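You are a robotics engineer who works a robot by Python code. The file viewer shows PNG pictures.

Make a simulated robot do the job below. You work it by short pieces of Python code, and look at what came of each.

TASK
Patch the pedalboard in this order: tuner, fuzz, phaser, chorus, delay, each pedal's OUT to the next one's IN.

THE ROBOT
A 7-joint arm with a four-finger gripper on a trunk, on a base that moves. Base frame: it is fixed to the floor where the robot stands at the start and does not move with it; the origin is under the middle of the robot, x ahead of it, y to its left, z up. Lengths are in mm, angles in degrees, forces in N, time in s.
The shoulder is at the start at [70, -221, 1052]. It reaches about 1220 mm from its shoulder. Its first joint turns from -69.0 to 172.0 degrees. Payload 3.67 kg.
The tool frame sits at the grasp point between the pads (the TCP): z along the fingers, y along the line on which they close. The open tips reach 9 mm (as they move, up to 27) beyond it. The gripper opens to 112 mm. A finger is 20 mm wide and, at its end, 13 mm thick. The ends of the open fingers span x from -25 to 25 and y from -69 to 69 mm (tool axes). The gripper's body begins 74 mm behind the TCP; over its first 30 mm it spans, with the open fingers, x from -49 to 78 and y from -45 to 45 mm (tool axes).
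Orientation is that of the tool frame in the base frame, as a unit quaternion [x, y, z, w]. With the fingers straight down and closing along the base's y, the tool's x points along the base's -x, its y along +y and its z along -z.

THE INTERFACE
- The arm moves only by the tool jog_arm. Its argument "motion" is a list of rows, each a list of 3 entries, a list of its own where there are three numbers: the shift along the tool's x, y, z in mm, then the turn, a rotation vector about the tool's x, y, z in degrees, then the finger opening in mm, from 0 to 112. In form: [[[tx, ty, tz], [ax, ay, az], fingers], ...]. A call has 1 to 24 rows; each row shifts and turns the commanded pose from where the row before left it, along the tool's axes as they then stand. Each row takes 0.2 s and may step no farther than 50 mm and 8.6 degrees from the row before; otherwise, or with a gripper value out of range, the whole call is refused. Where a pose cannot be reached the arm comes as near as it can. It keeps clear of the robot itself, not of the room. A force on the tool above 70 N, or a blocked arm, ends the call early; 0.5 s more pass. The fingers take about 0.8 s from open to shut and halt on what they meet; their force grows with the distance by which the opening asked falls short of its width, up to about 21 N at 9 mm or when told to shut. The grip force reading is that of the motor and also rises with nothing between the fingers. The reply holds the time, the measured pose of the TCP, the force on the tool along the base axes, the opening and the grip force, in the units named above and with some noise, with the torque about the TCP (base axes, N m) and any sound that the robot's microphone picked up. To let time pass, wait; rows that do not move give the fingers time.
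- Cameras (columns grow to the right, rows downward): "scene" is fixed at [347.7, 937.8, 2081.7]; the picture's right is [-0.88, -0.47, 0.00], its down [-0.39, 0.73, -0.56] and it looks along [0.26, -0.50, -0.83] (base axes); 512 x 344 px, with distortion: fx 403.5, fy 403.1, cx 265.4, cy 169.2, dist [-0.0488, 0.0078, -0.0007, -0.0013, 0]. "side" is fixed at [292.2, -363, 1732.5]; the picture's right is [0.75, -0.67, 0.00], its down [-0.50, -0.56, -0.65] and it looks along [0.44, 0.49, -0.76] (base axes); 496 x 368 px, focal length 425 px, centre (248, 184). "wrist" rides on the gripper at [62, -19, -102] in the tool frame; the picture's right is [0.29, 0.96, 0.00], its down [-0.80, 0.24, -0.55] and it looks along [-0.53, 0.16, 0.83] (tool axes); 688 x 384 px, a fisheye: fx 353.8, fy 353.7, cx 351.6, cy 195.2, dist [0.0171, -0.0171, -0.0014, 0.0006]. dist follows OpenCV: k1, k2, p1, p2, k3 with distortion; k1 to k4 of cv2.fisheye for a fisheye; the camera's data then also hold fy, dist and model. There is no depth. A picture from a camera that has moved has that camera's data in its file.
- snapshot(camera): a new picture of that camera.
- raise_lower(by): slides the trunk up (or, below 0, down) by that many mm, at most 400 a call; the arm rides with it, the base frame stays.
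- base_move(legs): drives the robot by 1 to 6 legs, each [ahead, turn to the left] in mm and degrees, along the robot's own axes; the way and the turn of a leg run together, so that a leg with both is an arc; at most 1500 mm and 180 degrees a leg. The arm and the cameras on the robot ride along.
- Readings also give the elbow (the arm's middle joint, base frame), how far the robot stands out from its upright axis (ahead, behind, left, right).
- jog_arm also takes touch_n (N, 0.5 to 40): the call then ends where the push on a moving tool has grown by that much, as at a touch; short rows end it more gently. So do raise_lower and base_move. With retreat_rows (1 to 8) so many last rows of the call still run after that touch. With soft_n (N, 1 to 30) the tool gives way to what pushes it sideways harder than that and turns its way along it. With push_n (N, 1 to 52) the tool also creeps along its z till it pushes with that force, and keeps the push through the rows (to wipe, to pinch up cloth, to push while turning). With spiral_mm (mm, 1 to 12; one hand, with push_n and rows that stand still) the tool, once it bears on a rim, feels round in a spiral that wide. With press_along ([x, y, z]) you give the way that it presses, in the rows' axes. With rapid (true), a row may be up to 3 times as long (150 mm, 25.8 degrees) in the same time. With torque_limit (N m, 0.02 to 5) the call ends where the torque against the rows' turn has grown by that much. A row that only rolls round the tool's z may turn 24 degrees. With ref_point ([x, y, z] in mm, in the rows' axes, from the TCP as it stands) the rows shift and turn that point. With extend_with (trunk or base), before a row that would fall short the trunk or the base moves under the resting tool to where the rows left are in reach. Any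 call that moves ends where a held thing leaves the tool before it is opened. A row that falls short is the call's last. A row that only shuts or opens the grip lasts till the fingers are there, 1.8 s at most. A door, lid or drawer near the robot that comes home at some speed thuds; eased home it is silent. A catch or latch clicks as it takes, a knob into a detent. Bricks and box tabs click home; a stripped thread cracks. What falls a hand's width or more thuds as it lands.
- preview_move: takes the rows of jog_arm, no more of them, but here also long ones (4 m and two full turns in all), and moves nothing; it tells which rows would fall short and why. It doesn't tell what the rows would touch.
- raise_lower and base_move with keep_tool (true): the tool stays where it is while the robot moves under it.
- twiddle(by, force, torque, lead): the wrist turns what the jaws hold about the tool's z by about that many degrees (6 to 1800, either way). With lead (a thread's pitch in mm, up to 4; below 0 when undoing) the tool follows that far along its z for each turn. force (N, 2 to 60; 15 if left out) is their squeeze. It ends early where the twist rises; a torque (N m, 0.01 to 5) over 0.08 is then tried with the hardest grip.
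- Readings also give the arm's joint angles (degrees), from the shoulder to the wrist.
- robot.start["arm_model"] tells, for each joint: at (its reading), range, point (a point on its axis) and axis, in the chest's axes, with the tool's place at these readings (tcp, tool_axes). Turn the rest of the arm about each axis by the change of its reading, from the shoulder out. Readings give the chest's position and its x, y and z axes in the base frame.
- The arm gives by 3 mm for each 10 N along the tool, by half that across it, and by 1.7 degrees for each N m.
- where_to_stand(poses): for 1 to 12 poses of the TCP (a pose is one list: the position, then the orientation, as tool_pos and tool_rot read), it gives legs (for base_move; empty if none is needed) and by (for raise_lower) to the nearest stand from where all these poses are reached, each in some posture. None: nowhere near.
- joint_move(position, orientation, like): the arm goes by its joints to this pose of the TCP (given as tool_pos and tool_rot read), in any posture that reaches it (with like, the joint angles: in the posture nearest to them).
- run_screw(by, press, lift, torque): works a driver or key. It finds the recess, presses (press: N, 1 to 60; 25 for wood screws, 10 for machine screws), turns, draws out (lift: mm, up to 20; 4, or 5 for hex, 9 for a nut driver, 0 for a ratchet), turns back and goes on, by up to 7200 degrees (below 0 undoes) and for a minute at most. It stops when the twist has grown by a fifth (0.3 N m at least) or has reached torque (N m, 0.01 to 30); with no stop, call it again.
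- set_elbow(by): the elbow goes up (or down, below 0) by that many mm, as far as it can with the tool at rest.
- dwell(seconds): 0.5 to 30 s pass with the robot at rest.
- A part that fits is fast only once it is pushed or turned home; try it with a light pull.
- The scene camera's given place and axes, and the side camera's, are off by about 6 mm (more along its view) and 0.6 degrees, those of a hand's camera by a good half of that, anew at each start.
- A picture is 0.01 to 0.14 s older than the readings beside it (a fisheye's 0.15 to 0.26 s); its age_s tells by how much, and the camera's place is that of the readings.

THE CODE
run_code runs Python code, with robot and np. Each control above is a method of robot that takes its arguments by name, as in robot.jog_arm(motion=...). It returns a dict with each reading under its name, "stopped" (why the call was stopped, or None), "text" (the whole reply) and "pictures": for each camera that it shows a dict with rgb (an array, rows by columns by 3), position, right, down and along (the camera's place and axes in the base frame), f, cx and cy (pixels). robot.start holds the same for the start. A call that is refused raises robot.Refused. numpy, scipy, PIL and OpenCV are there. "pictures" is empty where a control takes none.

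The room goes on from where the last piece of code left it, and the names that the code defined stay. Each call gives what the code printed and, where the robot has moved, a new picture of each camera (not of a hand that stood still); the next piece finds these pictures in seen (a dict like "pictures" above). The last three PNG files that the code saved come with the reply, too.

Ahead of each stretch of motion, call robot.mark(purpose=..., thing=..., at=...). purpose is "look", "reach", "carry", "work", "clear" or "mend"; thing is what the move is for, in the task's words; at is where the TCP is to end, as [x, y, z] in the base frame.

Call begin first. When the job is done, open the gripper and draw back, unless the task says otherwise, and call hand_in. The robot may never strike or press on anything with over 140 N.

Request:
begin()

```text
The code runs in /workdir/runs/start0.
t: 0.0
tool_pos: [432.0, 300.9, 1181.3]
tool_rot: [0.001, 1.0, 0.001, 0.001]
contact_force: [-0.6, 0.5, 0.3]
ft_torque: [0.0, 0.0, -0.03]
opening: 111.8
gripper_force: 0.0
joint angles: [125.3, -1.2, 98.7, 95.6, 125.9, 93.1, -79.3]
elbow: [494.0, -177.4, 1358.7]
trunk travel left (down, up): [-500.0, 340.0]
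robot x, y, heading: [-0.4, 0.2, 0.0]
stands out: [580.0, 280.0, 380.0, 300.0]
chest position: [0.5, -0.9, 1052.9]
chest axes: [[1.0, 0.0, -0.0002], [0.0, 1.0, 0.0001], [0.0002, -0.0001, 1.0]]
at 0 s; pictures: scene, wrist, side
```

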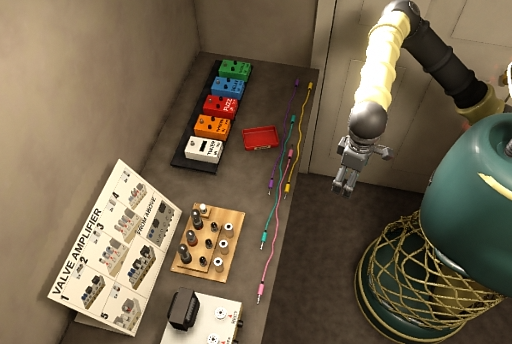

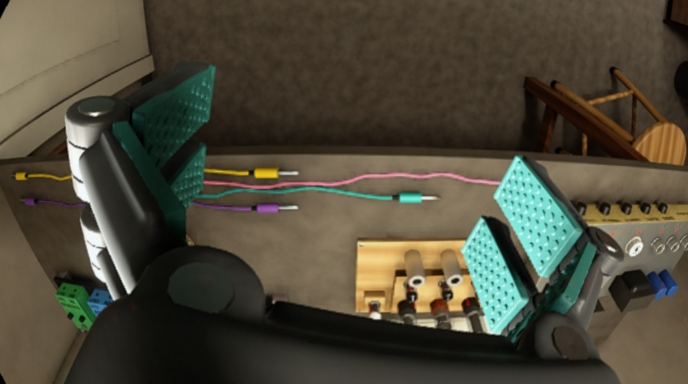

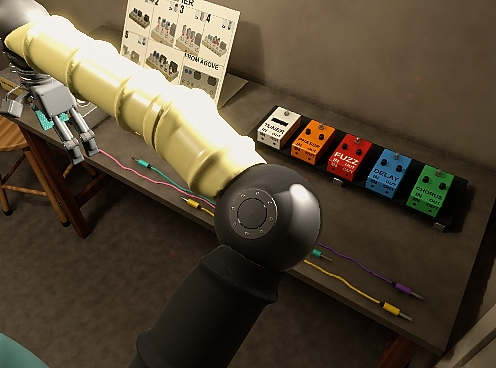

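```python
from PIL import Image
import cv2, json
print(robot.start.keys())
for k,v in robot.start.items():
    if k!='pictures': print(k, v)
for k,p in robot.start['pictures'].items():
    print(k,{a:b for a,b in p.items() if a!='rgb'})
def crop(img,box,s,name):
    im=Image.fromarray(img).crop(box); im=im.resize((int(im.width*s),int(im.height*s)),Image.BICUBIC); im.save(name)
P0=robot.start['pictures']
crop(P0['side']['rgb'],(240,90,496,340),4.5,'a.png')
crop(P0['scene']['rgb'],(160,40,340,320),4,'b.png')
crop(P0['wrist']['rgb'],(0,0,688,384),2,'c.png')
```

```text
dict_keys(['stopped', 'text', 't', 'tool_pos', 'tool_rot', 'contact_force', 'ft_torque', 'opening', 'gripper_force', 'joint angles', 'elbow', 'trunk travel left (down, up)', 'robot x, y, heading', 'stands out', 'chest position', 'chest axes', 'pictures', 'arm_model'])
stopped None
text t: 0.0
tool_pos: [432.0, 300.9, 1181.3]
tool_rot: [0.001, 1.0, 0.001, 0.001]
contact_force: [-0.6, 0.5, 0.3]
ft_torque: [0.0, 0.0, -0.03]
opening: 111.8
gripper_force: 0.0
joint angles: [125.3, -1.2, 98.7, 95.6, 125.9, 93.1, -79.3]
elbow: [494.0, -177.4, 1358.7]
trunk travel left (down, up): [-500.0, 340.0]
robot x, y, heading: [-0.4, 0.2, 0.0]
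stands out: [580.0, 280.0, 380.0, 300.0]
chest position: [0.5, -0.9, 1052.9]
chest axes: [[1.0, 0.0, -0.0002], [0.0, 1.0, 0.0001], [0.0002, -0.0001, 1.0]]
t 0.0
tool_pos [432.0, 300.9, 1181.3]
tool_rot [0.001, 1.0, 0.001, 0.001]
contact_force [-0.6, 0.5, 0.3]
ft_torque [0.0, 0.0, -0.03]
opening 111.8
gripper_force 0.0
joint angles [125.3, -1.2, 98.7, 95.6, 125.9, 93.1, -79.3]
elbow [494.0, -177.4, 1358.7]
trunk travel left (down, up) [-500.0, 340.0]
robot x, y, heading [-0.4, 0.2, 0.0]
stands out [580.0, 280.0, 380.0, 300.0]
chest position [0.5, -0.9, 1052.9]
chest axes [[1.0, 0.0, -0.0002], [0.0, 1.0, 0.0001], [0.0002, -0.0001, 1.0]]
arm_model {'at': [125.3, -1.24, 98.74, 95.64, 125.87, 93.08, -79.27], 'range': [[-66.0, 170.0], [-23.0, 147.0], [-147.0, 147.0], [2.0, 144.0], [-164.0, 164.0], [-115.0, 115.0], [-172.0, 172.0]], 'point': [[69.8, -136.1, 0.1], [69.8, -221.4, 0.1], [197.1, -218.0, 90.3], [490.2, -174.0, 304.7], [491.1, -19.0, 334.4], [430.7, 301.3, 352.1], [430.8, 301.4, 297.1]], 'axis': [[0.0, -1.0, 0.0001], [0.578, -0.0001, -0.8161], [0.8159, 0.0217, 0.5778], [-0.5686, -0.1518, 0.8085], [-0.185, 0.9812, 0.0542], [-0.9827, -0.1852, -0.0012], [0.0011, 0.0006, -1.0]], 'slides': [False, False, False, False, False, False, False], 'tcp': [431.0, 301.5, 130.6], 'tool_axes': [[-1.0, 0.001, -0.0011], [0.001, 1.0, 0.0006], [0.0011, 0.0006, -1.0]]}
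scene {'position': array([ 347.7,  937.8, 2081.7]), 'right': array([-0.8822, -0.4708,  0.    ]), 'down': array([-0.3892,  0.7293, -0.5627]), 'along': array([ 0.2649, -0.4964, -0.8267]), 'f': 403.5, 'cx': 265.4, 'cy': 169.2, 'fy': 403.1, 'dist': array([-0.0488,  0.0078, -0.0007, -0.0013,  0.    ]), 'model': 'radial', 'age_s': 0.084}
wrist {'position': array([ 370.4,  283.1, 1284.7]), 'right': array([-0.2877,  0.9577, -0.    ]), 'down': array([0.7958, 0.2391, 0.5563]), 'along': array([ 0.5327,  0.16  , -0.831 ]), 'f': 353.8, 'cx': 351.6, 'cy': 195.2, 'fy': 353.7, 'dist': array([ 0.0171, -0.0171, -0.0014,  0.0006]), 'model': 'fisheye', 'age_s': 0.249}
side {'position': array([ 292.2, -363. , 1732.5]), 'right': array([ 0.7457, -0.6663,  0.    ]), 'down': array([-0.5043, -0.5644, -0.6536]), 'along': array([ 0.4354,  0.4874, -0.7569]), 'f': 425.0, 'cx': 248.0, 'cy': 184.0, 'age_s': 0.107}
at 0 s; pictures: a.png, b.png, c.png
```

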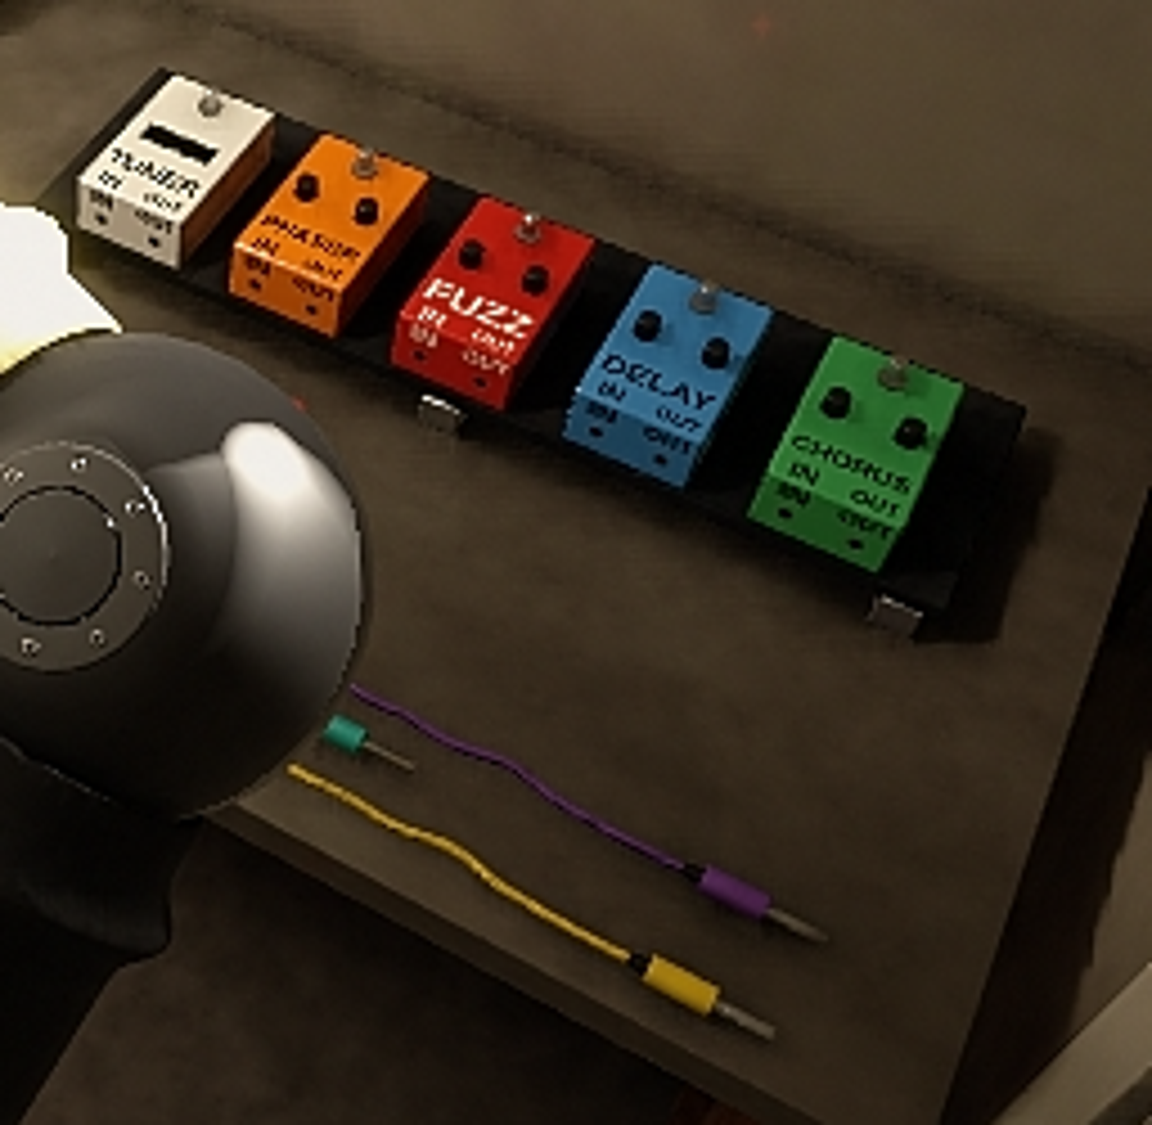

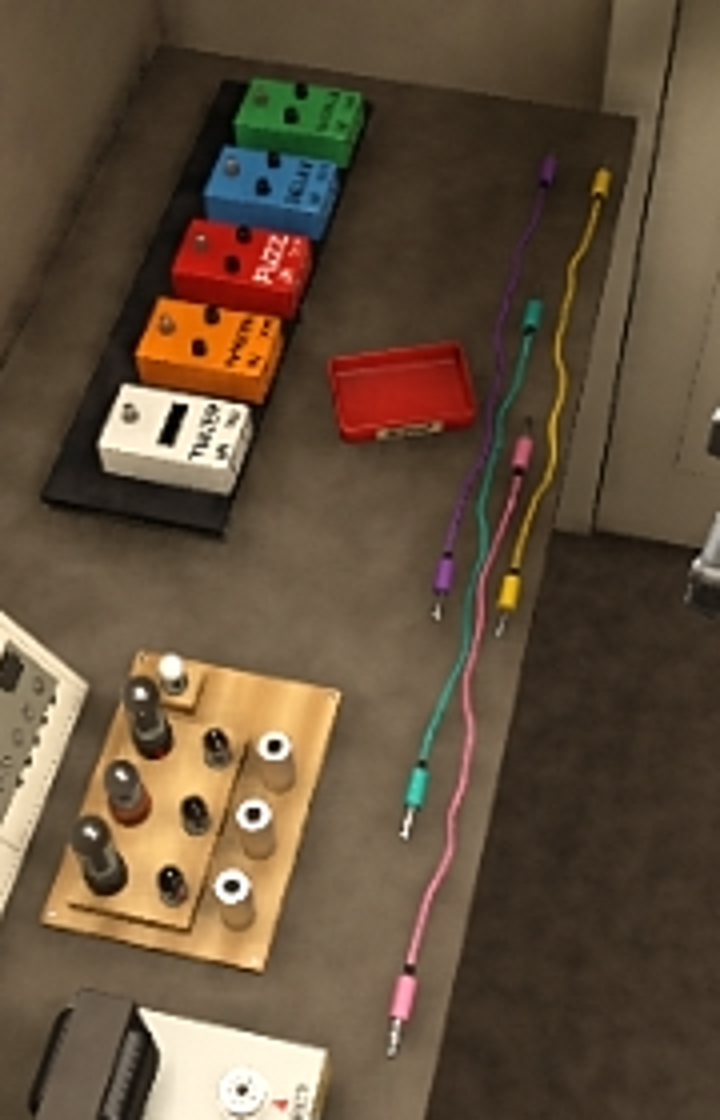

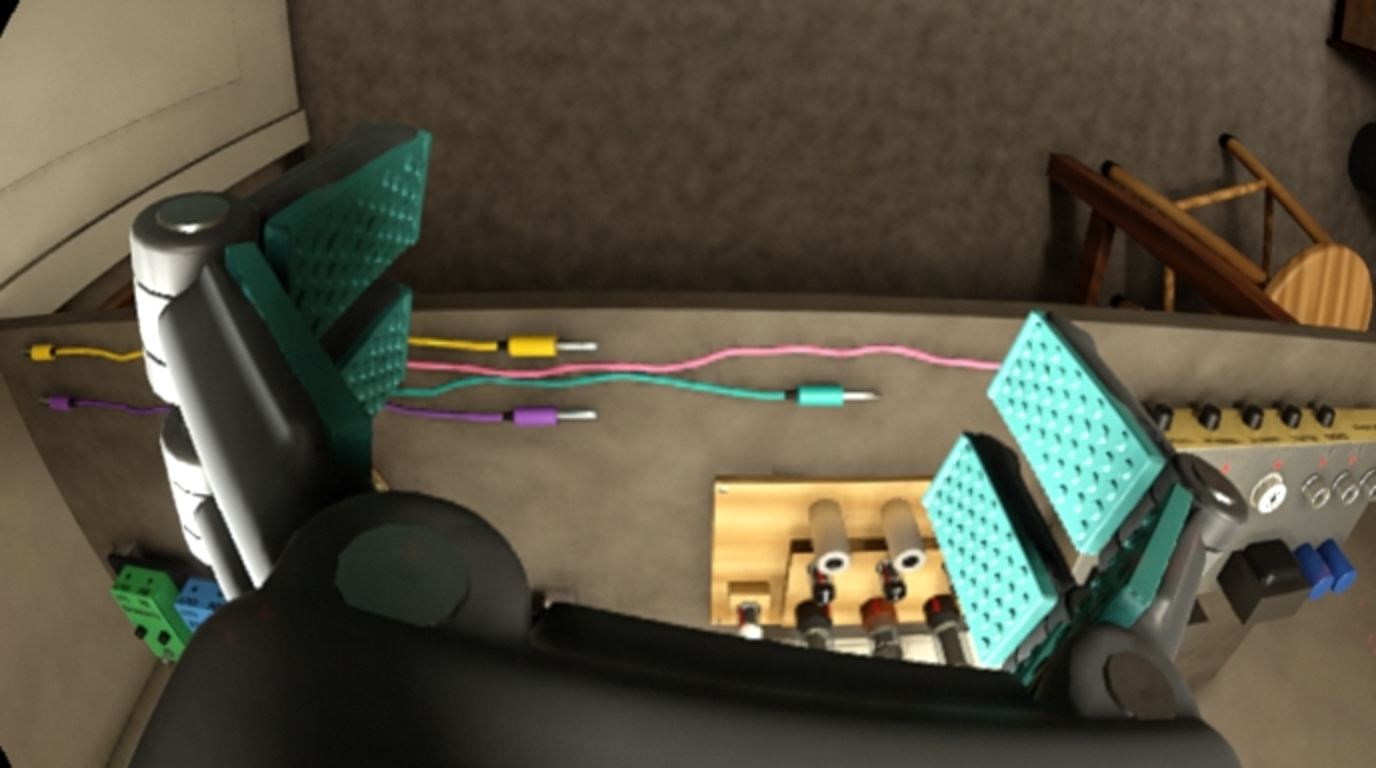

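```python
from scipy.spatial.transform import Rotation as Rot
from scipy.optimize import least_squares
np.set_printoptions(precision=2,suppress=True,linewidth=160)
def snap(cam,n=1):
    ims=[];p=None
    for i in range(n):
        r=robot.snapshot(camera=cam); p=dict(r['pictures'][cam]); ims.append(p['rgb'].astype(float))
    p['rgb']=np.clip(np.mean(ims,0)+.5,0,255).astype(np.uint8); p['raw']=np.mean(ims,0)
    p['read']={k:v for k,v in r.items() if k!='pictures'}
    return p
def camR(p): 
    return np.array([p['right'],p['down'],p['along']],float)
def proj(p,X):
    X=np.atleast_2d(np.array(X,float)); c=(X-p['position'])@camR(p).T
    K=np.array([[p['f'],0,p['cx']],[0,p.get('fy',p['f']),p['cy']],[0,0,1]])
    if p.get('model')=='fisheye':
        r=np.hypot(c[:,0],c[:,1]); th=np.arctan2(r,c[:,2]); k=p['dist']
        td=th*(1+k[0]*th**2+k[1]*th**4+k[2]*th**6+k[3]*th**8)
        uv=np.c_[K[0,0]*td*c[:,0]/np.maximum(r,1e-9)+K[0,2],K[1,1]*td*c[:,1]/np.maximum(r,1e-9)+K[1,2]]
    else:
        uv=cv2.projectPoints(c,np.zeros(3),np.zeros(3),K,np.array(p.get('dist',np.zeros(5)),float))[0][:,0]
    return uv if len(uv)>1 else uv[0]
def ray(p,uv):
    K=np.array([[p['f'],0,p['cx']],[0,p.get('fy',p['f']),p['cy']],[0,0,1]])
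    if p.get('model')=='fisheye':
        x=(uv[0]-K[0,2])/K[0,0]; y=(uv[1]-K[1,2])/K[1,1]; td=np.hypot(x,y); th=td; k=p['dist']
        for i in range(20): th=td/(1+k[0]*th**2+k[1]*th**4+k[2]*th**6+k[3]*th**8)
        d=np.array([np.sin(th)*x/max(td,1e-9),np.sin(th)*y/max(td,1e-9),np.cos(th)])
    else:
        n=cv2.undistortPoints(np.array([[uv]],float),K,np.array(p.get('dist',np.zeros(5)),float))[0,0]
        d=np.array([n[0],n[1],1.])
    d=camR(p).T@d
    return d/np.linalg.norm(d)
def onz(p,uv,z):
    d=ray(p,uv); return p['position']+d*(z-p['position'][2])/d[2]
def tri(*obs):
    A=np.zeros((3,3));b=np.zeros(3)
    for p,uv in obs:
        d=ray(p,uv);M=np.eye(3)-np.outer(d,d);A+=M;b+=M@p['position']
    X=np.linalg.solve(A,b)
    return X,[round(float(np.linalg.norm(np.cross(X-p['position'],ray(p,uv)))),1) for p,uv in obs]
from PIL import ImageDraw
def zoom(p,box,s,name,gamma=1.0,pts=None,grid=10):
    a=p['raw'] if 'raw' in p else p['rgb'].astype(float)
    a=(np.clip(a/255,0,1)**gamma*255)
    x0,y0,x1,y1=box
    M=np.array([[s,0,-x0*s],[0,s,-y0*s]],float)
    o=cv2.warpAffine(a.astype(np.float32),M,(int((x1-x0)*s),int((y1-y0)*s)),flags=cv2.INTER_CUBIC)
    im=Image.fromarray(np.clip(o,0,255).astype(np.uint8)); d=ImageDraw.Draw(im)
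    if grid:
        for x in range(int(np.ceil(x0/grid)*grid),int(x1),grid):
            d.line([((x-x0)*s,0),((x-x0)*s,6)],fill=(255,255,0)); d.text(((x-x0)*s+2,6),str(x),fill=(255,255,0))
        for y in range(int(np.ceil(y0/grid)*grid),int(y1),grid):
            d.line([(0,(y-y0)*s),(6,(y-y0)*s)],fill=(255,255,0)); d.text((8,(y-y0)*s-4),str(y),fill=(255,255,0))
    if pts is not None:
        for u,v in np.atleast_2d(pts):
            X,Y=(u-x0)*s,(v-y0)*s
            d.line([(X-4,Y),(X+4,Y)],fill=(255,0,255)); d.line([(X,Y-4),(X,Y+4)],fill=(255,0,255))
    im.save(name)
S0=snap('side',8); C0=snap('scene',8); W0=snap('wrist',6)
print(S0['read']['t'])
zoom(S0,(240,95,480,245),6,'a.png',0.7)
zoom(C0,(160,45,330,205),7,'b.png',0.7)
zoom(S0,(60,120,240,240),6,'c.png',0.7)
```

```text
Traceback (most recent call last):
  File "code2", line 62, in <module>
    print(S0['read']['t'])
          ~~~~~~~~~~^^^^^
KeyError: 't'
at 0 s; pictures: none, as the robot has not moved
```

```python
print(S0['read'])
zoom(S0,(240,95,480,245),6,'a.png',0.7)
zoom(C0,(160,45,330,205),7,'b.png',0.7)
zoom(S0,(60,120,240,240),6,'c.png',0.7)
```

```text
{'stopped': None, 'text': 'taken', 'taken': ''}
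at 0 s; pictures: a.png, b.png, c.png
```

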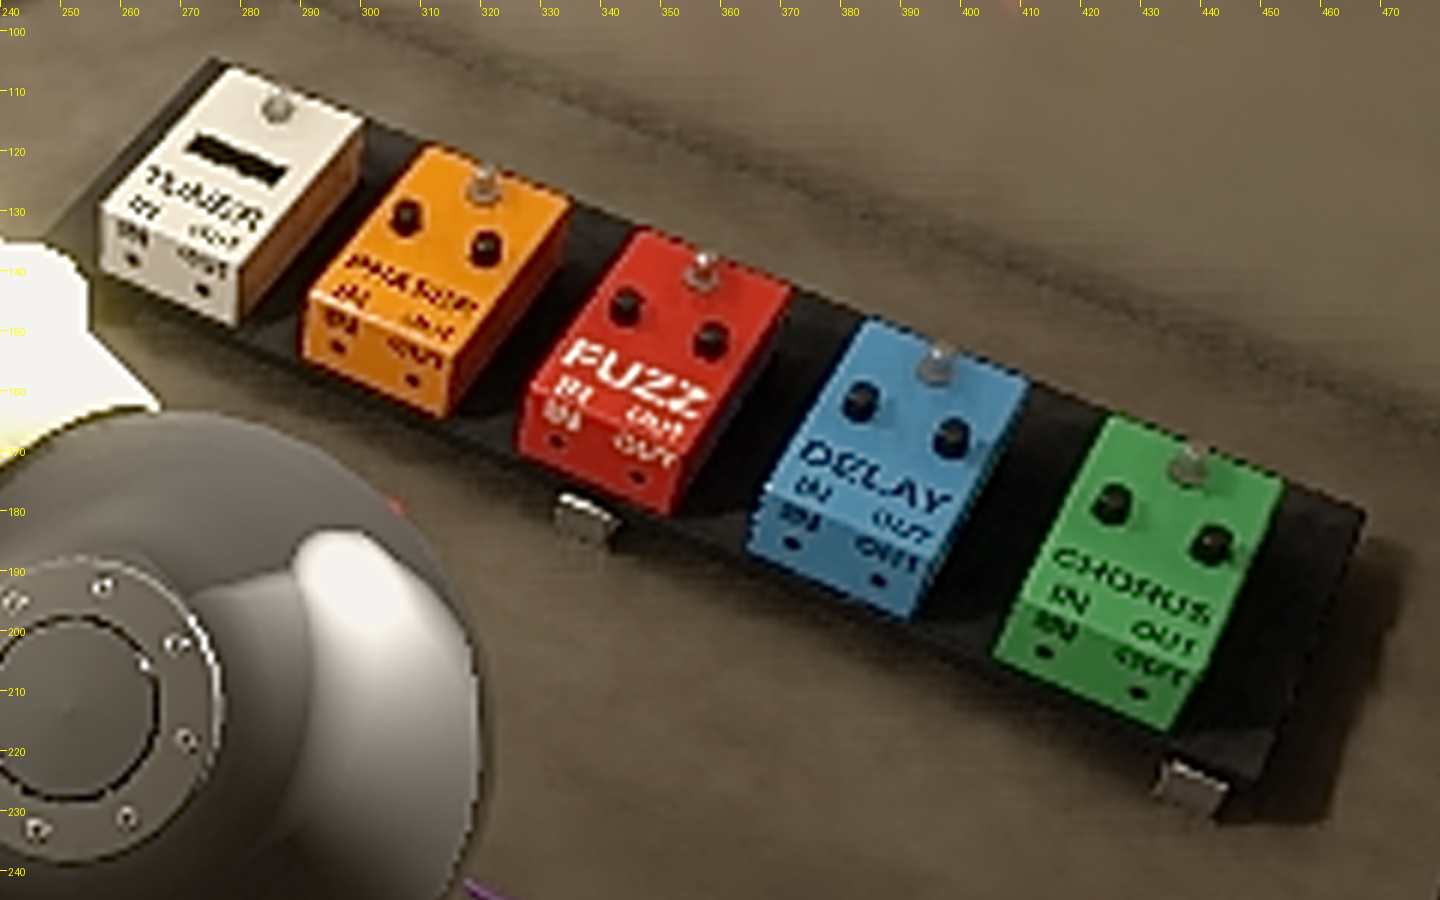

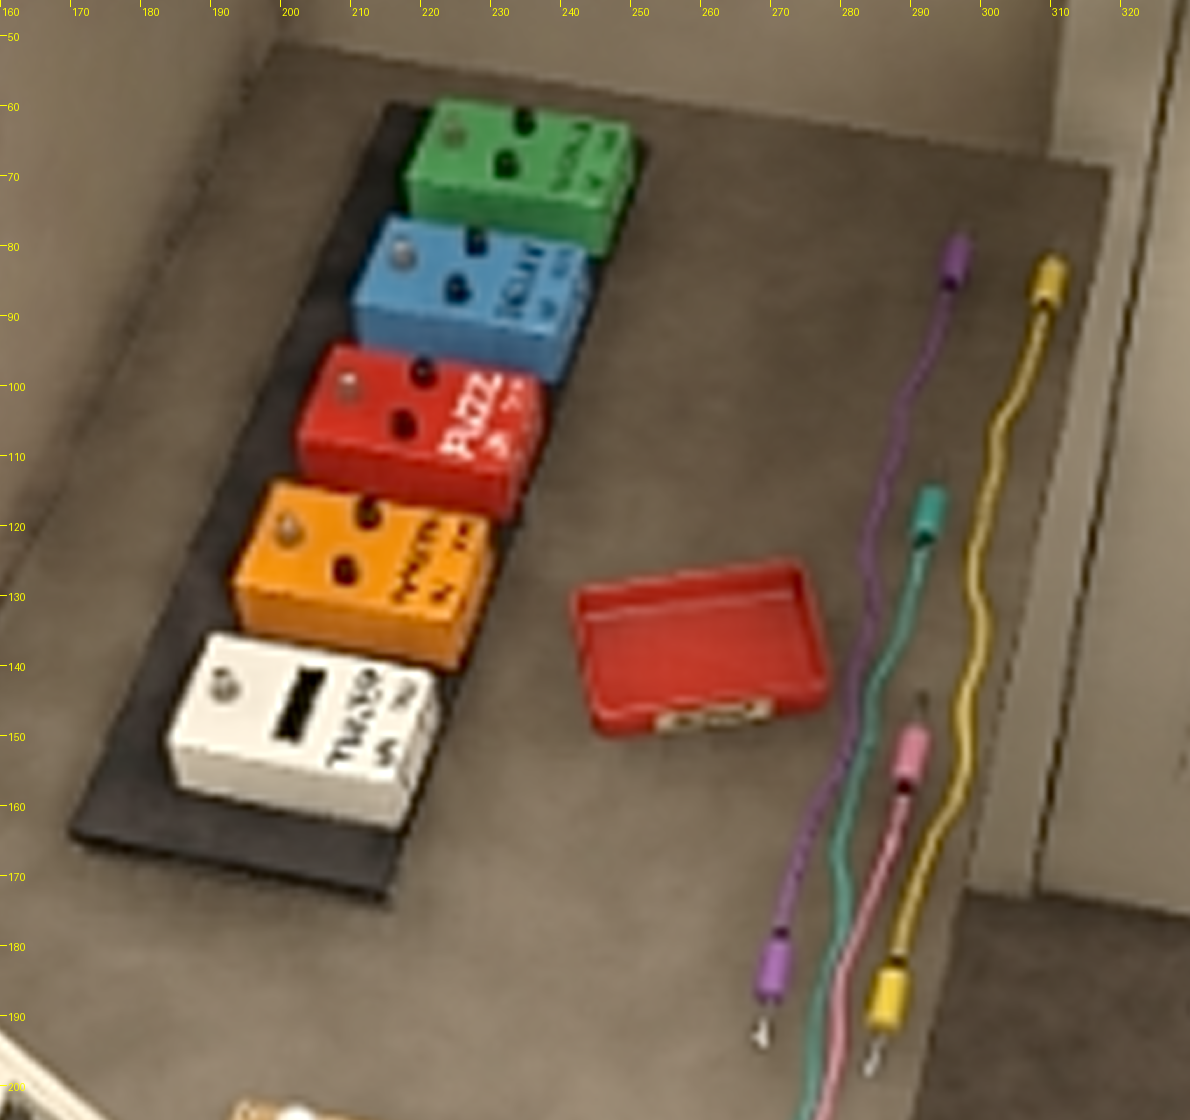

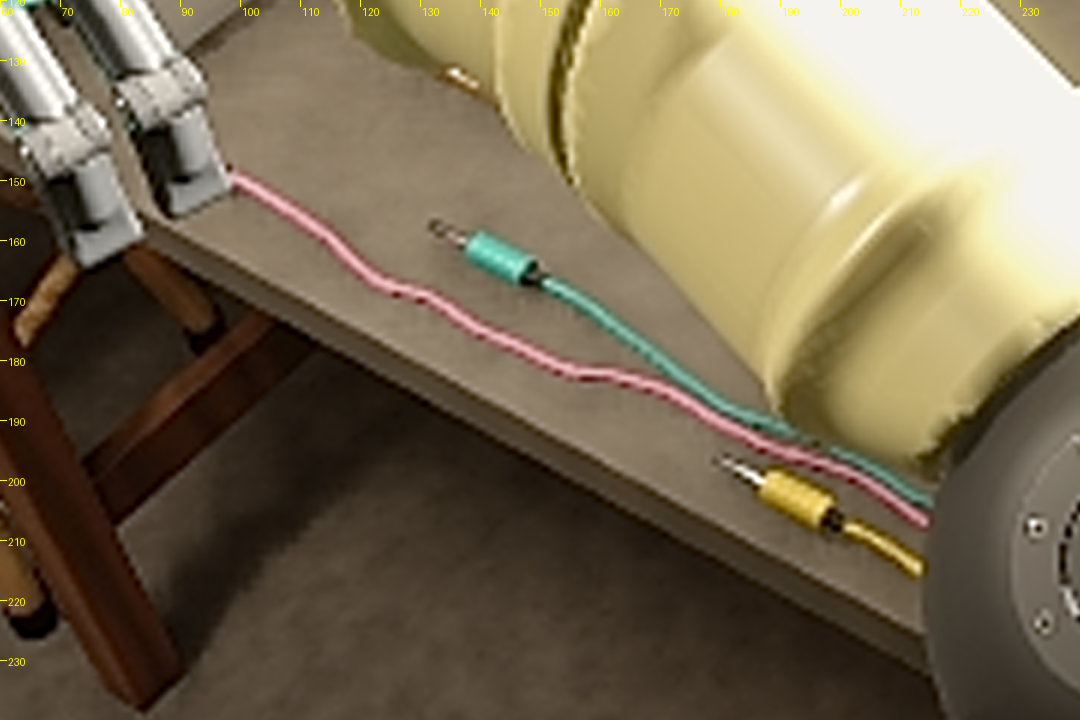

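```python
def sa(x,y): return (240+x/6,95+y/6)
def sb(x,y): return (160+x/7,45+y/7)
def sc(x,y): return (60+x/6,120+y/6)
pairs={
'tun BL':(sa(228,66),sb(168,735)),'tun BR':(sa(363,120),sb(210,633)),'tun FL':(sa(100,205),sb(403,765)),'tun FR':(sa(238,262),sb(435,665)),
'tun FLb':(sa(102,272),sb(403,828)),
'pha BL':(sa(428,145),sb(232,575)),'pha BR':(sa(572,202),sb(272,481)),'pha FL':(sa(302,293),sb(461,605)),'pha FR':(sa(452,350),sb(490,512)),
'pha FLb':(sa(302,356),sb(457,668)),
'fuz BL':(sa(643,228),sb(297,432)),'fuz BR':(sa(793,288),sb(332,342)),
'del BL':(sa(868,315),sb(355,295)),'del BR':(sa(1031,378),sb(388,214)),
'cho BL':(sa(1111,412),sb(407,175)),'cho BR':(sa(1286,480),sb(437,98)),'cho FL':(sa(1020,598),sb(611,200)),'cho FR':(sa(1206,668),sb(633,122)),
'yelL':(sc(796,497),sb(888,998)),
'tealL':(sc(501,259),(160+417/4,40+787/4)),
'yelR':((240+682/4.5,90+985/4.5),sb(1050,280)),
'purR':((240+733/4.5,90+892/4.5),sb(956,257)),
'tealR':((240+345/4.5,90+734/4.5),sb(930,510)),
}
for k,(a,b) in pairs.items(): print(k,*tri((S0,a),(C0,b)))
print('wrist')
print(*tri((W0,(533/2,346/2)),(S0,sc(796,497))), *tri((W0,(533/2,346/2)),(C0,sb(888,998))))
print(*tri((W0,(820/2,395/2)),(S0,sc(501,259))), *tri((W0,(820/2,395/2)),(C0,(160+417/4,40+787/4))))
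zoom(S0,(300,230,440,330),9,'a.png',0.7)
zoom(C0,(240,170,320,320),8,'b.png',0.7)
zoom(W0,(200,150,520,230),5,'c.png',0.8)
```

```text
tun BL [1010.76  313.35  939.37] [3.3, 3.3]
tun BR [1033.21  244.68  934.91] [4.4, 4.4]
tun FL [892.62 276.66 944.6 ] [3.0, 3.0]
tun FR [915.66 210.81 939.51] [4.1, 4.1]
tun FLb [897.1  281.21 894.86] [4.9, 4.9]
pha BL [1041.49  209.28  938.42] [3.0, 3.0]
pha BR [1063.64  139.9   934.35] [4.3, 4.3]
pha FL [920.6  174.28 944.46] [2.7, 2.7]
pha FR [944.53 107.87 940.52] [4.7, 4.7]
pha FLb [927.28 178.28 895.08] [5.2, 5.2]
fuz BL [1070.51  104.66  937.21] [5.1, 5.1]
fuz BR [1092.29   35.6   934.82] [5.0, 5.0]
del BL [1098.68    0.81  938.82] [5.2, 5.2]
del BR [1121.04  -68.54  935.65] [6.3, 6.3]
cho BL [1129.5  -102.95  935.13] [6.5, 6.5]
cho BR [1152.3  -173.16  932.27] [7.1, 7.1]
cho FL [1009.94 -137.61  938.28] [6.3, 6.3]
cho FR [1034.27 -206.21  936.38] [7.5, 7.5]
yelL [636.41 241.27 867.35] [3.4, 3.4]
tealL [617.96 446.   868.2 ] [4.0, 4.0]
yelR [ 781.38 -273.69  860.68] [5.4, 5.4]
purR [ 839.27 -261.8   863.45] [5.0, 5.0]
tealR [765.44 -71.51 859.07] [5.6, 5.6]
wrist
[637.97 240.02 868.04] [1.7, 1.7] [634.35 240.83 867.65] [1.9, 1.9]
[620.85 446.72 865.99] [2.2, 2.2] [615.74 445.54 867.28] [1.8, 1.8]
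at 0 s; pictures: a.png, b.png, c.png
```

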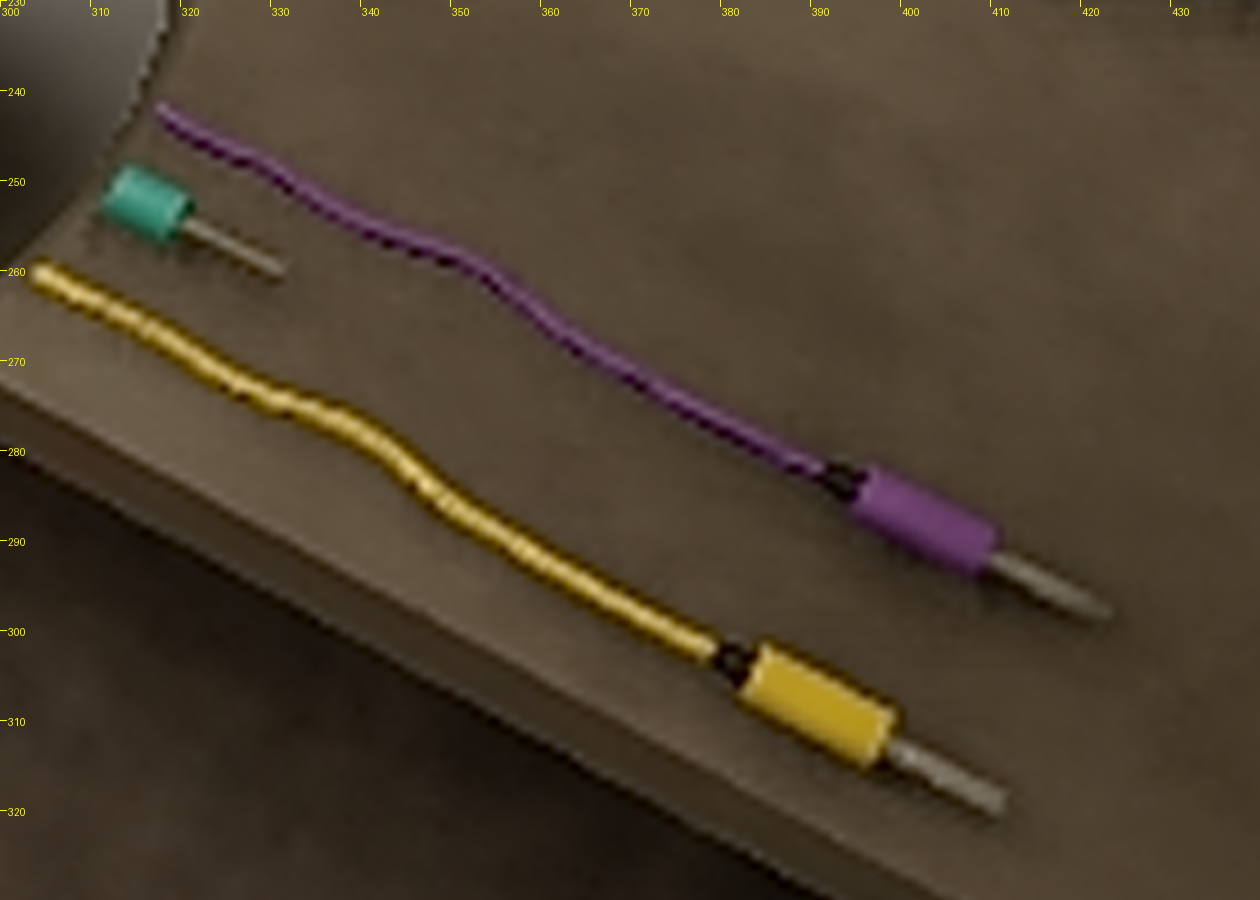

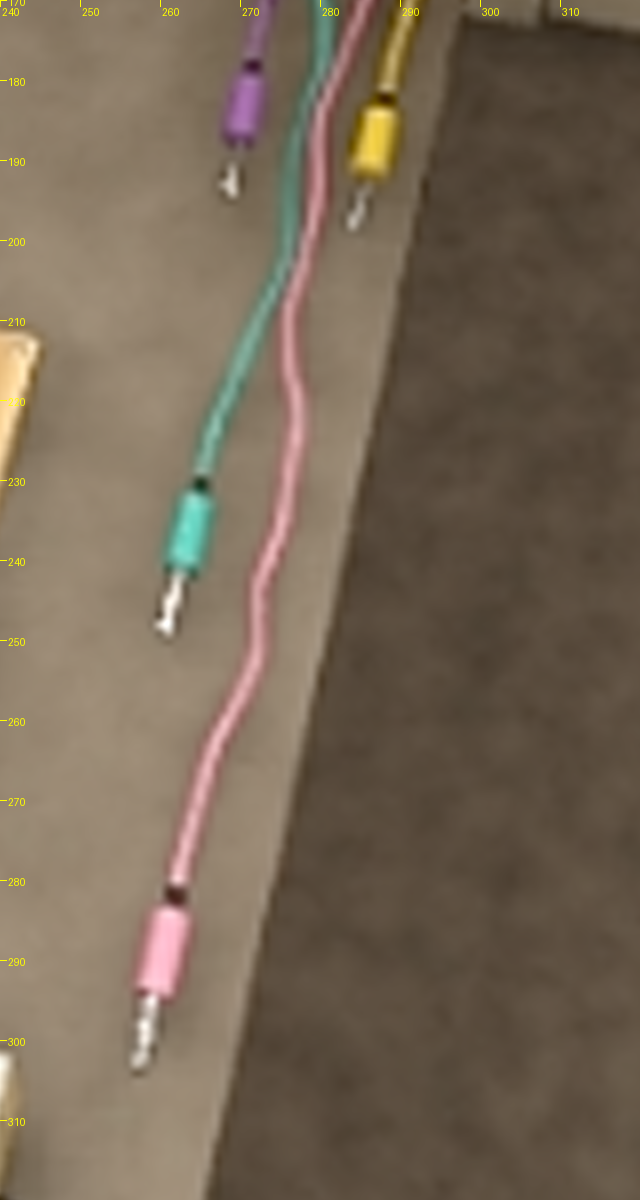

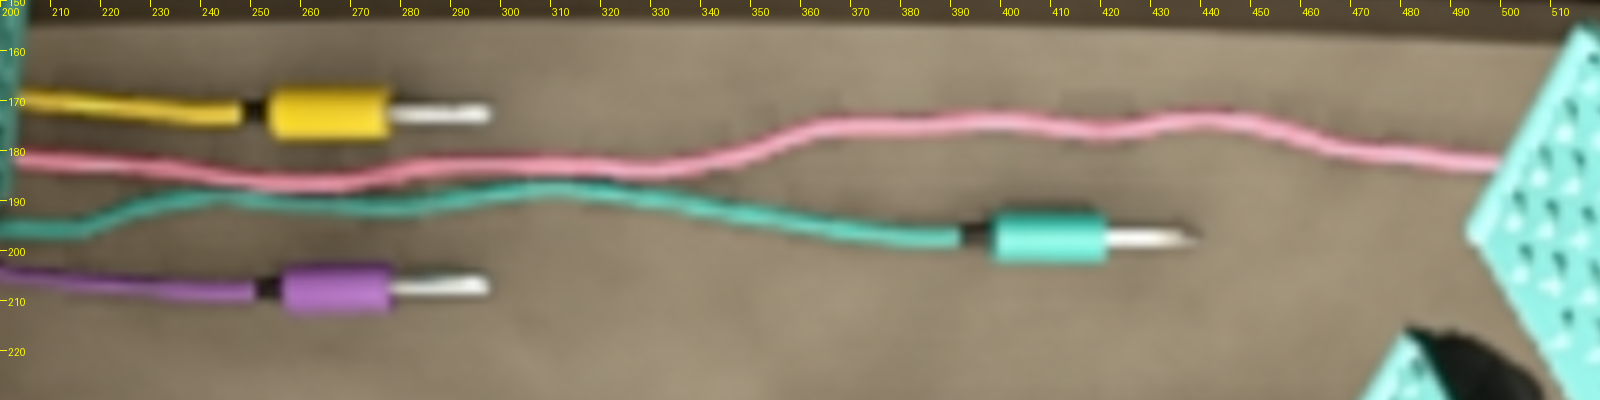

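```python
zoom(W0,(50,45,250,265),6,'a.png',0.7)
zoom(W0,(440,140,660,360),6,'b.png',0.9)
zoom(S0,(0,50,130,180),8,'c.png',0.8)
```

```text
at 0 s; pictures: a.png, b.png, c.png
```

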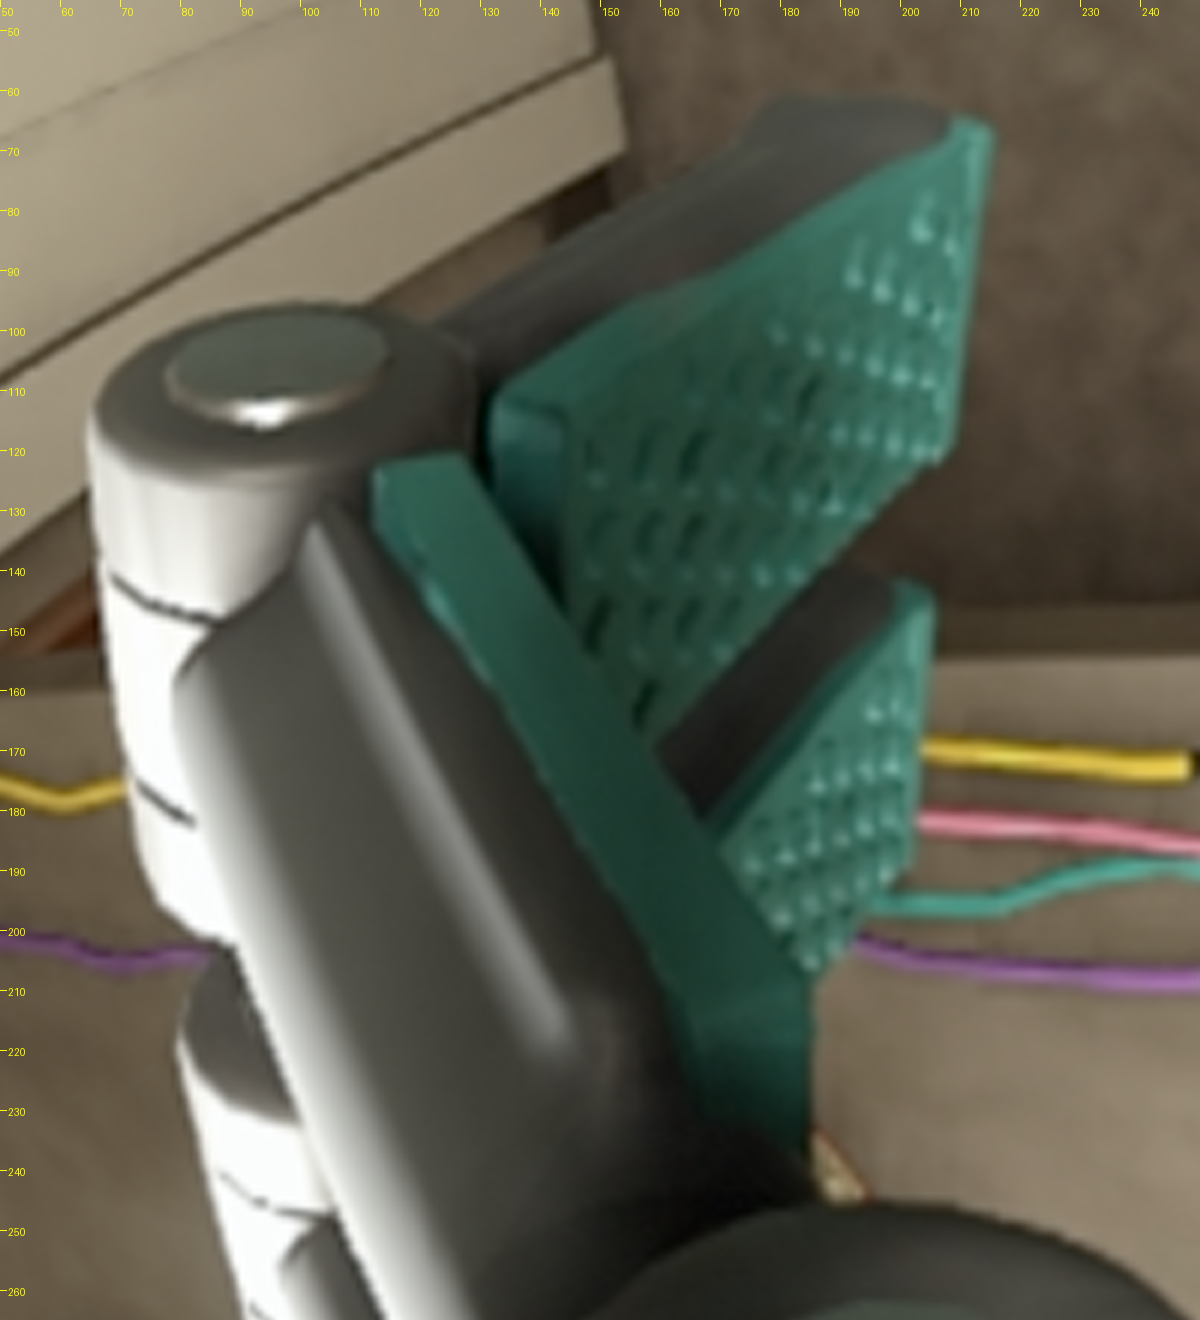

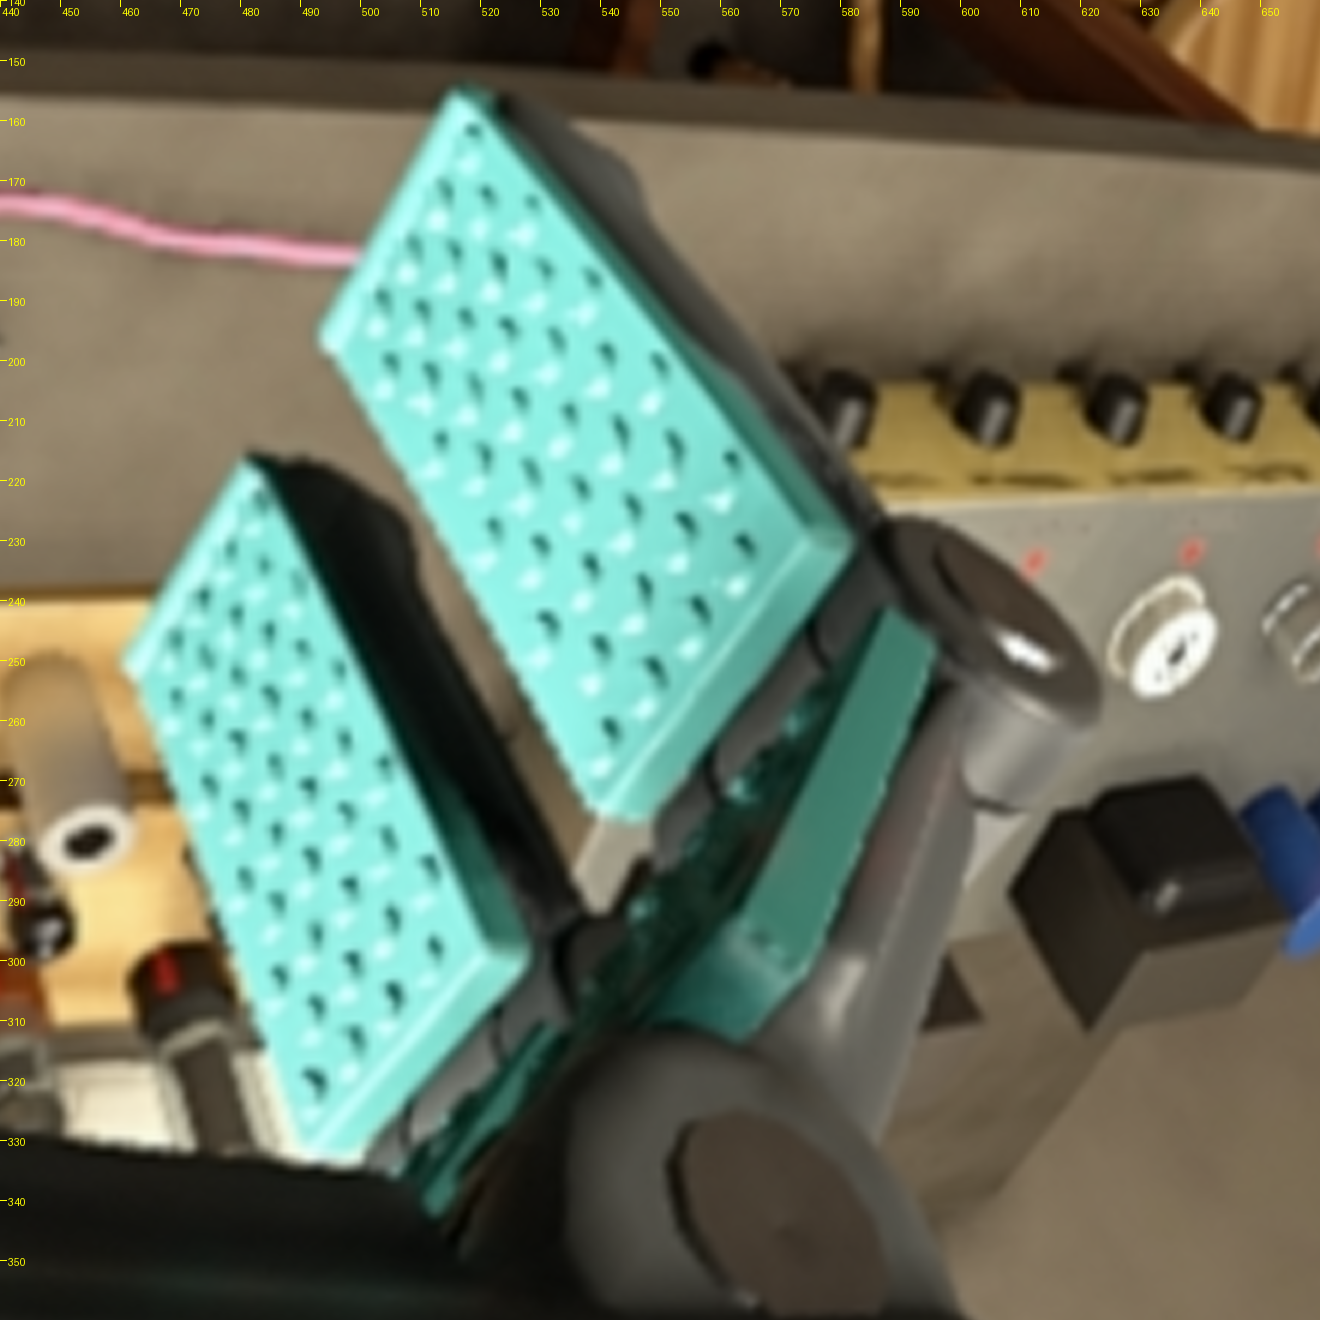

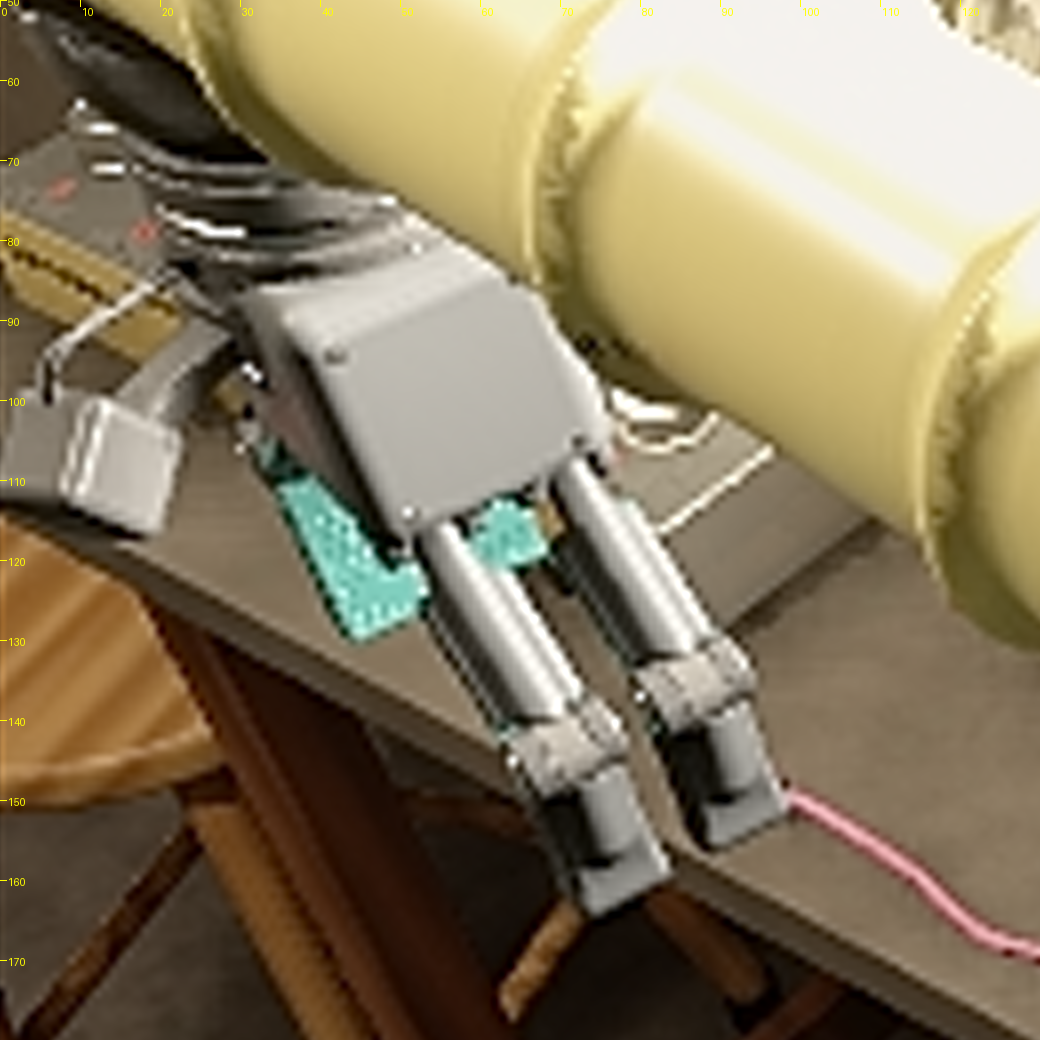

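```python
R0=Rot.from_quat(robot.start['tool_rot']).as_matrix(); p0=np.array(robot.start['tool_pos'])
cpos=R0.T@(W0['position']-p0); cR=camR(W0)@R0
print(cpos); print(np.array2string(cR,precision=4))
WT=dict(W0); WT['position']=cpos; WT['right'],WT['down'],WT['along']=cR
def ony(p,uv,y):
    d=ray(p,uv); return p['position']+d*(y-p['position'][1])/d[1]
la=lambda x,y:(50+x/6,45+y/6); lb=lambda x,y:(440+x/6,140+y/6)
for n,uv,y in [('L rear tip outer',la(993,128),-56),('L rear tip inner',la(952,457),-56),('L front tip inner',la(936,597),-56),('L front tip outer',la(914,862),-56),('L rear base',la(566,412),-56),
 ('R rear tip outer',lb(455,88),56),('R rear tip inner',lb(318,340),56),('R front tip inner',lb(245,458),56),('R front tip outer',lb(122,663),56),('R rear base o',lb(813,535),56),('R rear base i',lb(594,802),56),('R front base i',lb(490,950),56),('R front base o',lb(305,1148),56)]:
    print(n,ony(WT,uv,y))
print(W0['position'],W0['right'], S0['position'])
```

```text
[  61.36  -17.72 -103.56]
[[ 0.2896  0.9571  0.0013]
 [-0.7964  0.2418 -0.5542]
 [-0.5307  0.1594  0.8324]]
L rear tip outer [ 24.08 -56.    14.13]
L rear tip inner [  2.26 -56.    14.8 ]
L front tip inner [ -7.71 -56.    14.51]
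L front tip outer [-28.8  -56.    14.27]
L rear base [ 25.54 -56.   -35.46]
R rear tip outer [26.65 56.    5.52]
R rear tip inner [ 7.46 56.    5.05]
R front tip inner [-2.76 56.    5.37]
R front tip outer [-21.58  56.     4.97]
R rear base o [ 27.53  56.   -39.43]
R rear base i [  9.27  56.   -38.52]
R front base i [ -0.9   56.   -39.51]
R front base o [-19.25  56.   -39.01]
[ 370.4  283.1 1284.7] [-0.29  0.96 -0.  ] [ 292.2 -363.  1732.5]
at 0 s; pictures: none, as the robot has not moved
```

```python
def adj(p,d):  # d: 3 shift (base), 3 rot (deg, base)
    q=dict(p); Rd=Rot.from_rotvec(np.radians(d[3:6])).as_matrix()
    q['position']=p['position']+d[:3]
    for k in('right','down','along'): q[k]=Rd@p[k]
    return q
Rn=np.array([[0.29,0.96,0],[-0.80,0.24,-0.55],[-0.53,0.16,0.83]])
# hand-eye from pads
padobs=[(la(993,128),(25,-56)),(la(952,457),(5,-56)),(la(936,597),(-5,-56)),(la(914,862),(-25,-56)),(lb(455,88),(25,56)),(lb(318,340),(5,56)),(lb(245,458),(-5,56)),(lb(122,663),(-25,56))]
def f(d):
    q=adj(WT,d); r=[]
    for uv,(x,y) in padobs: r+=list((proj(q,[x,y,9])-uv)/1.0)
    return np.r_[r,d[:3]/3,d[3:]/0.3]
s=least_squares(f,np.zeros(6)); print(s.x,s.fun); HE=s.x.copy()
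def wfix(p):
    Rt=camR(p).T@cR   # tool rotation from camera axes
    return adj(p,np.r_[Rt@HE[:3],Rt@HE[3:]])
wc=lambda x,y:(200+x/5,150+y/5); s2=lambda x,y:(300+x/9,230+y/9); c2=lambda x,y:(240+x/8,170+y/8)
obs={k:{'S':a,'C':b} for k,(a,b) in pairs.items()}
obs['yelL']['W']=wc(329,114); obs['tealL']['W']=wc(1050,238); obs['tealL']['C']=c2(189,532); obs['yelL']['C']=c2(374,142)
obs['purL']={'W':wc(337,290),'C':c2(243,108)}
obs['yelR']['S']=s2(818,706); obs['purR']['S']=s2(925,521); del obs['tealR']
obs['yelR']['W']=(41/2,352/2); obs['purR']['W']=(61/2,403/2)
names=list(obs)
X0=np.array([tri(*[({'S':S0,'C':C0,'W':W0}[c],uv) for c,uv in obs[k].items()])[0] for k in names])
W0f=wfix(W0)
def f(v):
    cams={'S':adj(S0,v[:6]),'C':adj(C0,v[6:12]),'W':adj(W0f,v[12:18])}; X=v[20:].reshape(-1,3); r=[]
    for k,x in zip(names,X):
        for c,uv in obs[k].items(): r+=list((proj(cams[c],x)-uv)/0.6)
        if k[-1] in 'LR' and ' ' not in k: r.append((x[2]-v[18])/0.5)
        elif k[-1]!='b': r.append((x[2]-v[19])/1.0)
    return np.r_[r,v[:3]/4,v[3:6]/.4,v[6:9]/4,v[9:12]/.4,v[12:15]/1.2,v[15:18]/.25]
s=least_squares(f,np.r_[np.zeros(18),865,938,X0.ravel()]); v=s.x
print(v[:20], np.std(s.fun))
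dS,dC=v[:6].copy(),v[6:12].copy()
for k,x in zip(names,v[20:].reshape(-1,3)): print(k,x)
XX=dict(zip(names,v[20:].reshape(-1,3)))
for a,b in[('tun BL','cho BR'),('tun FL','cho FR'),('yelL','yelR'),('purL','purR')]:
    d=XX[a]-XX[b]; print(a,b,np.degrees(np.arctan2(-d[0],d[1])),np.linalg.norm(d))
```

```text
[-0.8  -1.86  0.73  0.05  0.01  0.03] [ 0.16  0.48 -0.22 -0.75 -0.1   0.35  0.13  0.04  0.37  0.06 -0.38  0.05  0.43 -0.4  -0.49  0.13 -0.27 -0.62  0.24  0.18  0.04  0.09]
[  0.07  -1.59  -3.67  -0.08  -0.09   0.09  -2.08   1.64  -0.71  -0.38  -0.19   0.19   0.18  -0.     0.39  -0.11  -0.18  -0.21 868.35 940.54] 0.49610763447378287
tun BL [1012.24  309.15  940.5 ]
tun BR [1033.04  240.02  939.92]
tun FL [895.91 272.72 941.37]
tun FR [917.53 206.25 940.65]
tun FLb [898.85 276.24 896.42]
pha BL [1042.67  205.21  940.44]
pha BR [1063.29  135.51  939.96]
pha FL [924.17 170.55 941.4 ]
pha FR [947.34 103.72 940.9 ]
pha FLb [929.13 173.49 897.41]
fuz BL [1071.98  100.63  940.41]
fuz BR [1092.53   31.6   940.15]
del BL [1101.45   -2.8   940.71]
del BR [1122.64  -72.23  940.38]
cho BL [1130.98 -106.56  940.35]
cho BR [1152.36 -176.59  940.09]
cho FL [1013.33 -141.36  940.8 ]
cho FR [1037.51 -209.93  940.65]
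yelL [638.17 234.74 868.39]
tealL [620.24 440.48 868.33]
yelR [ 782.32 -276.01  868.36]
purR [ 842.09 -264.47  868.33]
purL [697.67 246.17 868.33]
tun BL cho BR 16.092114570252846 505.53967837039295
tun FL cho FR 16.35067531512297 502.9941451627024
yelL yelR 15.760812893433796 530.703528067002
purL purR 15.791998229891552 530.6670187503943
at 0 s; pictures: none, as the robot has not moved
```

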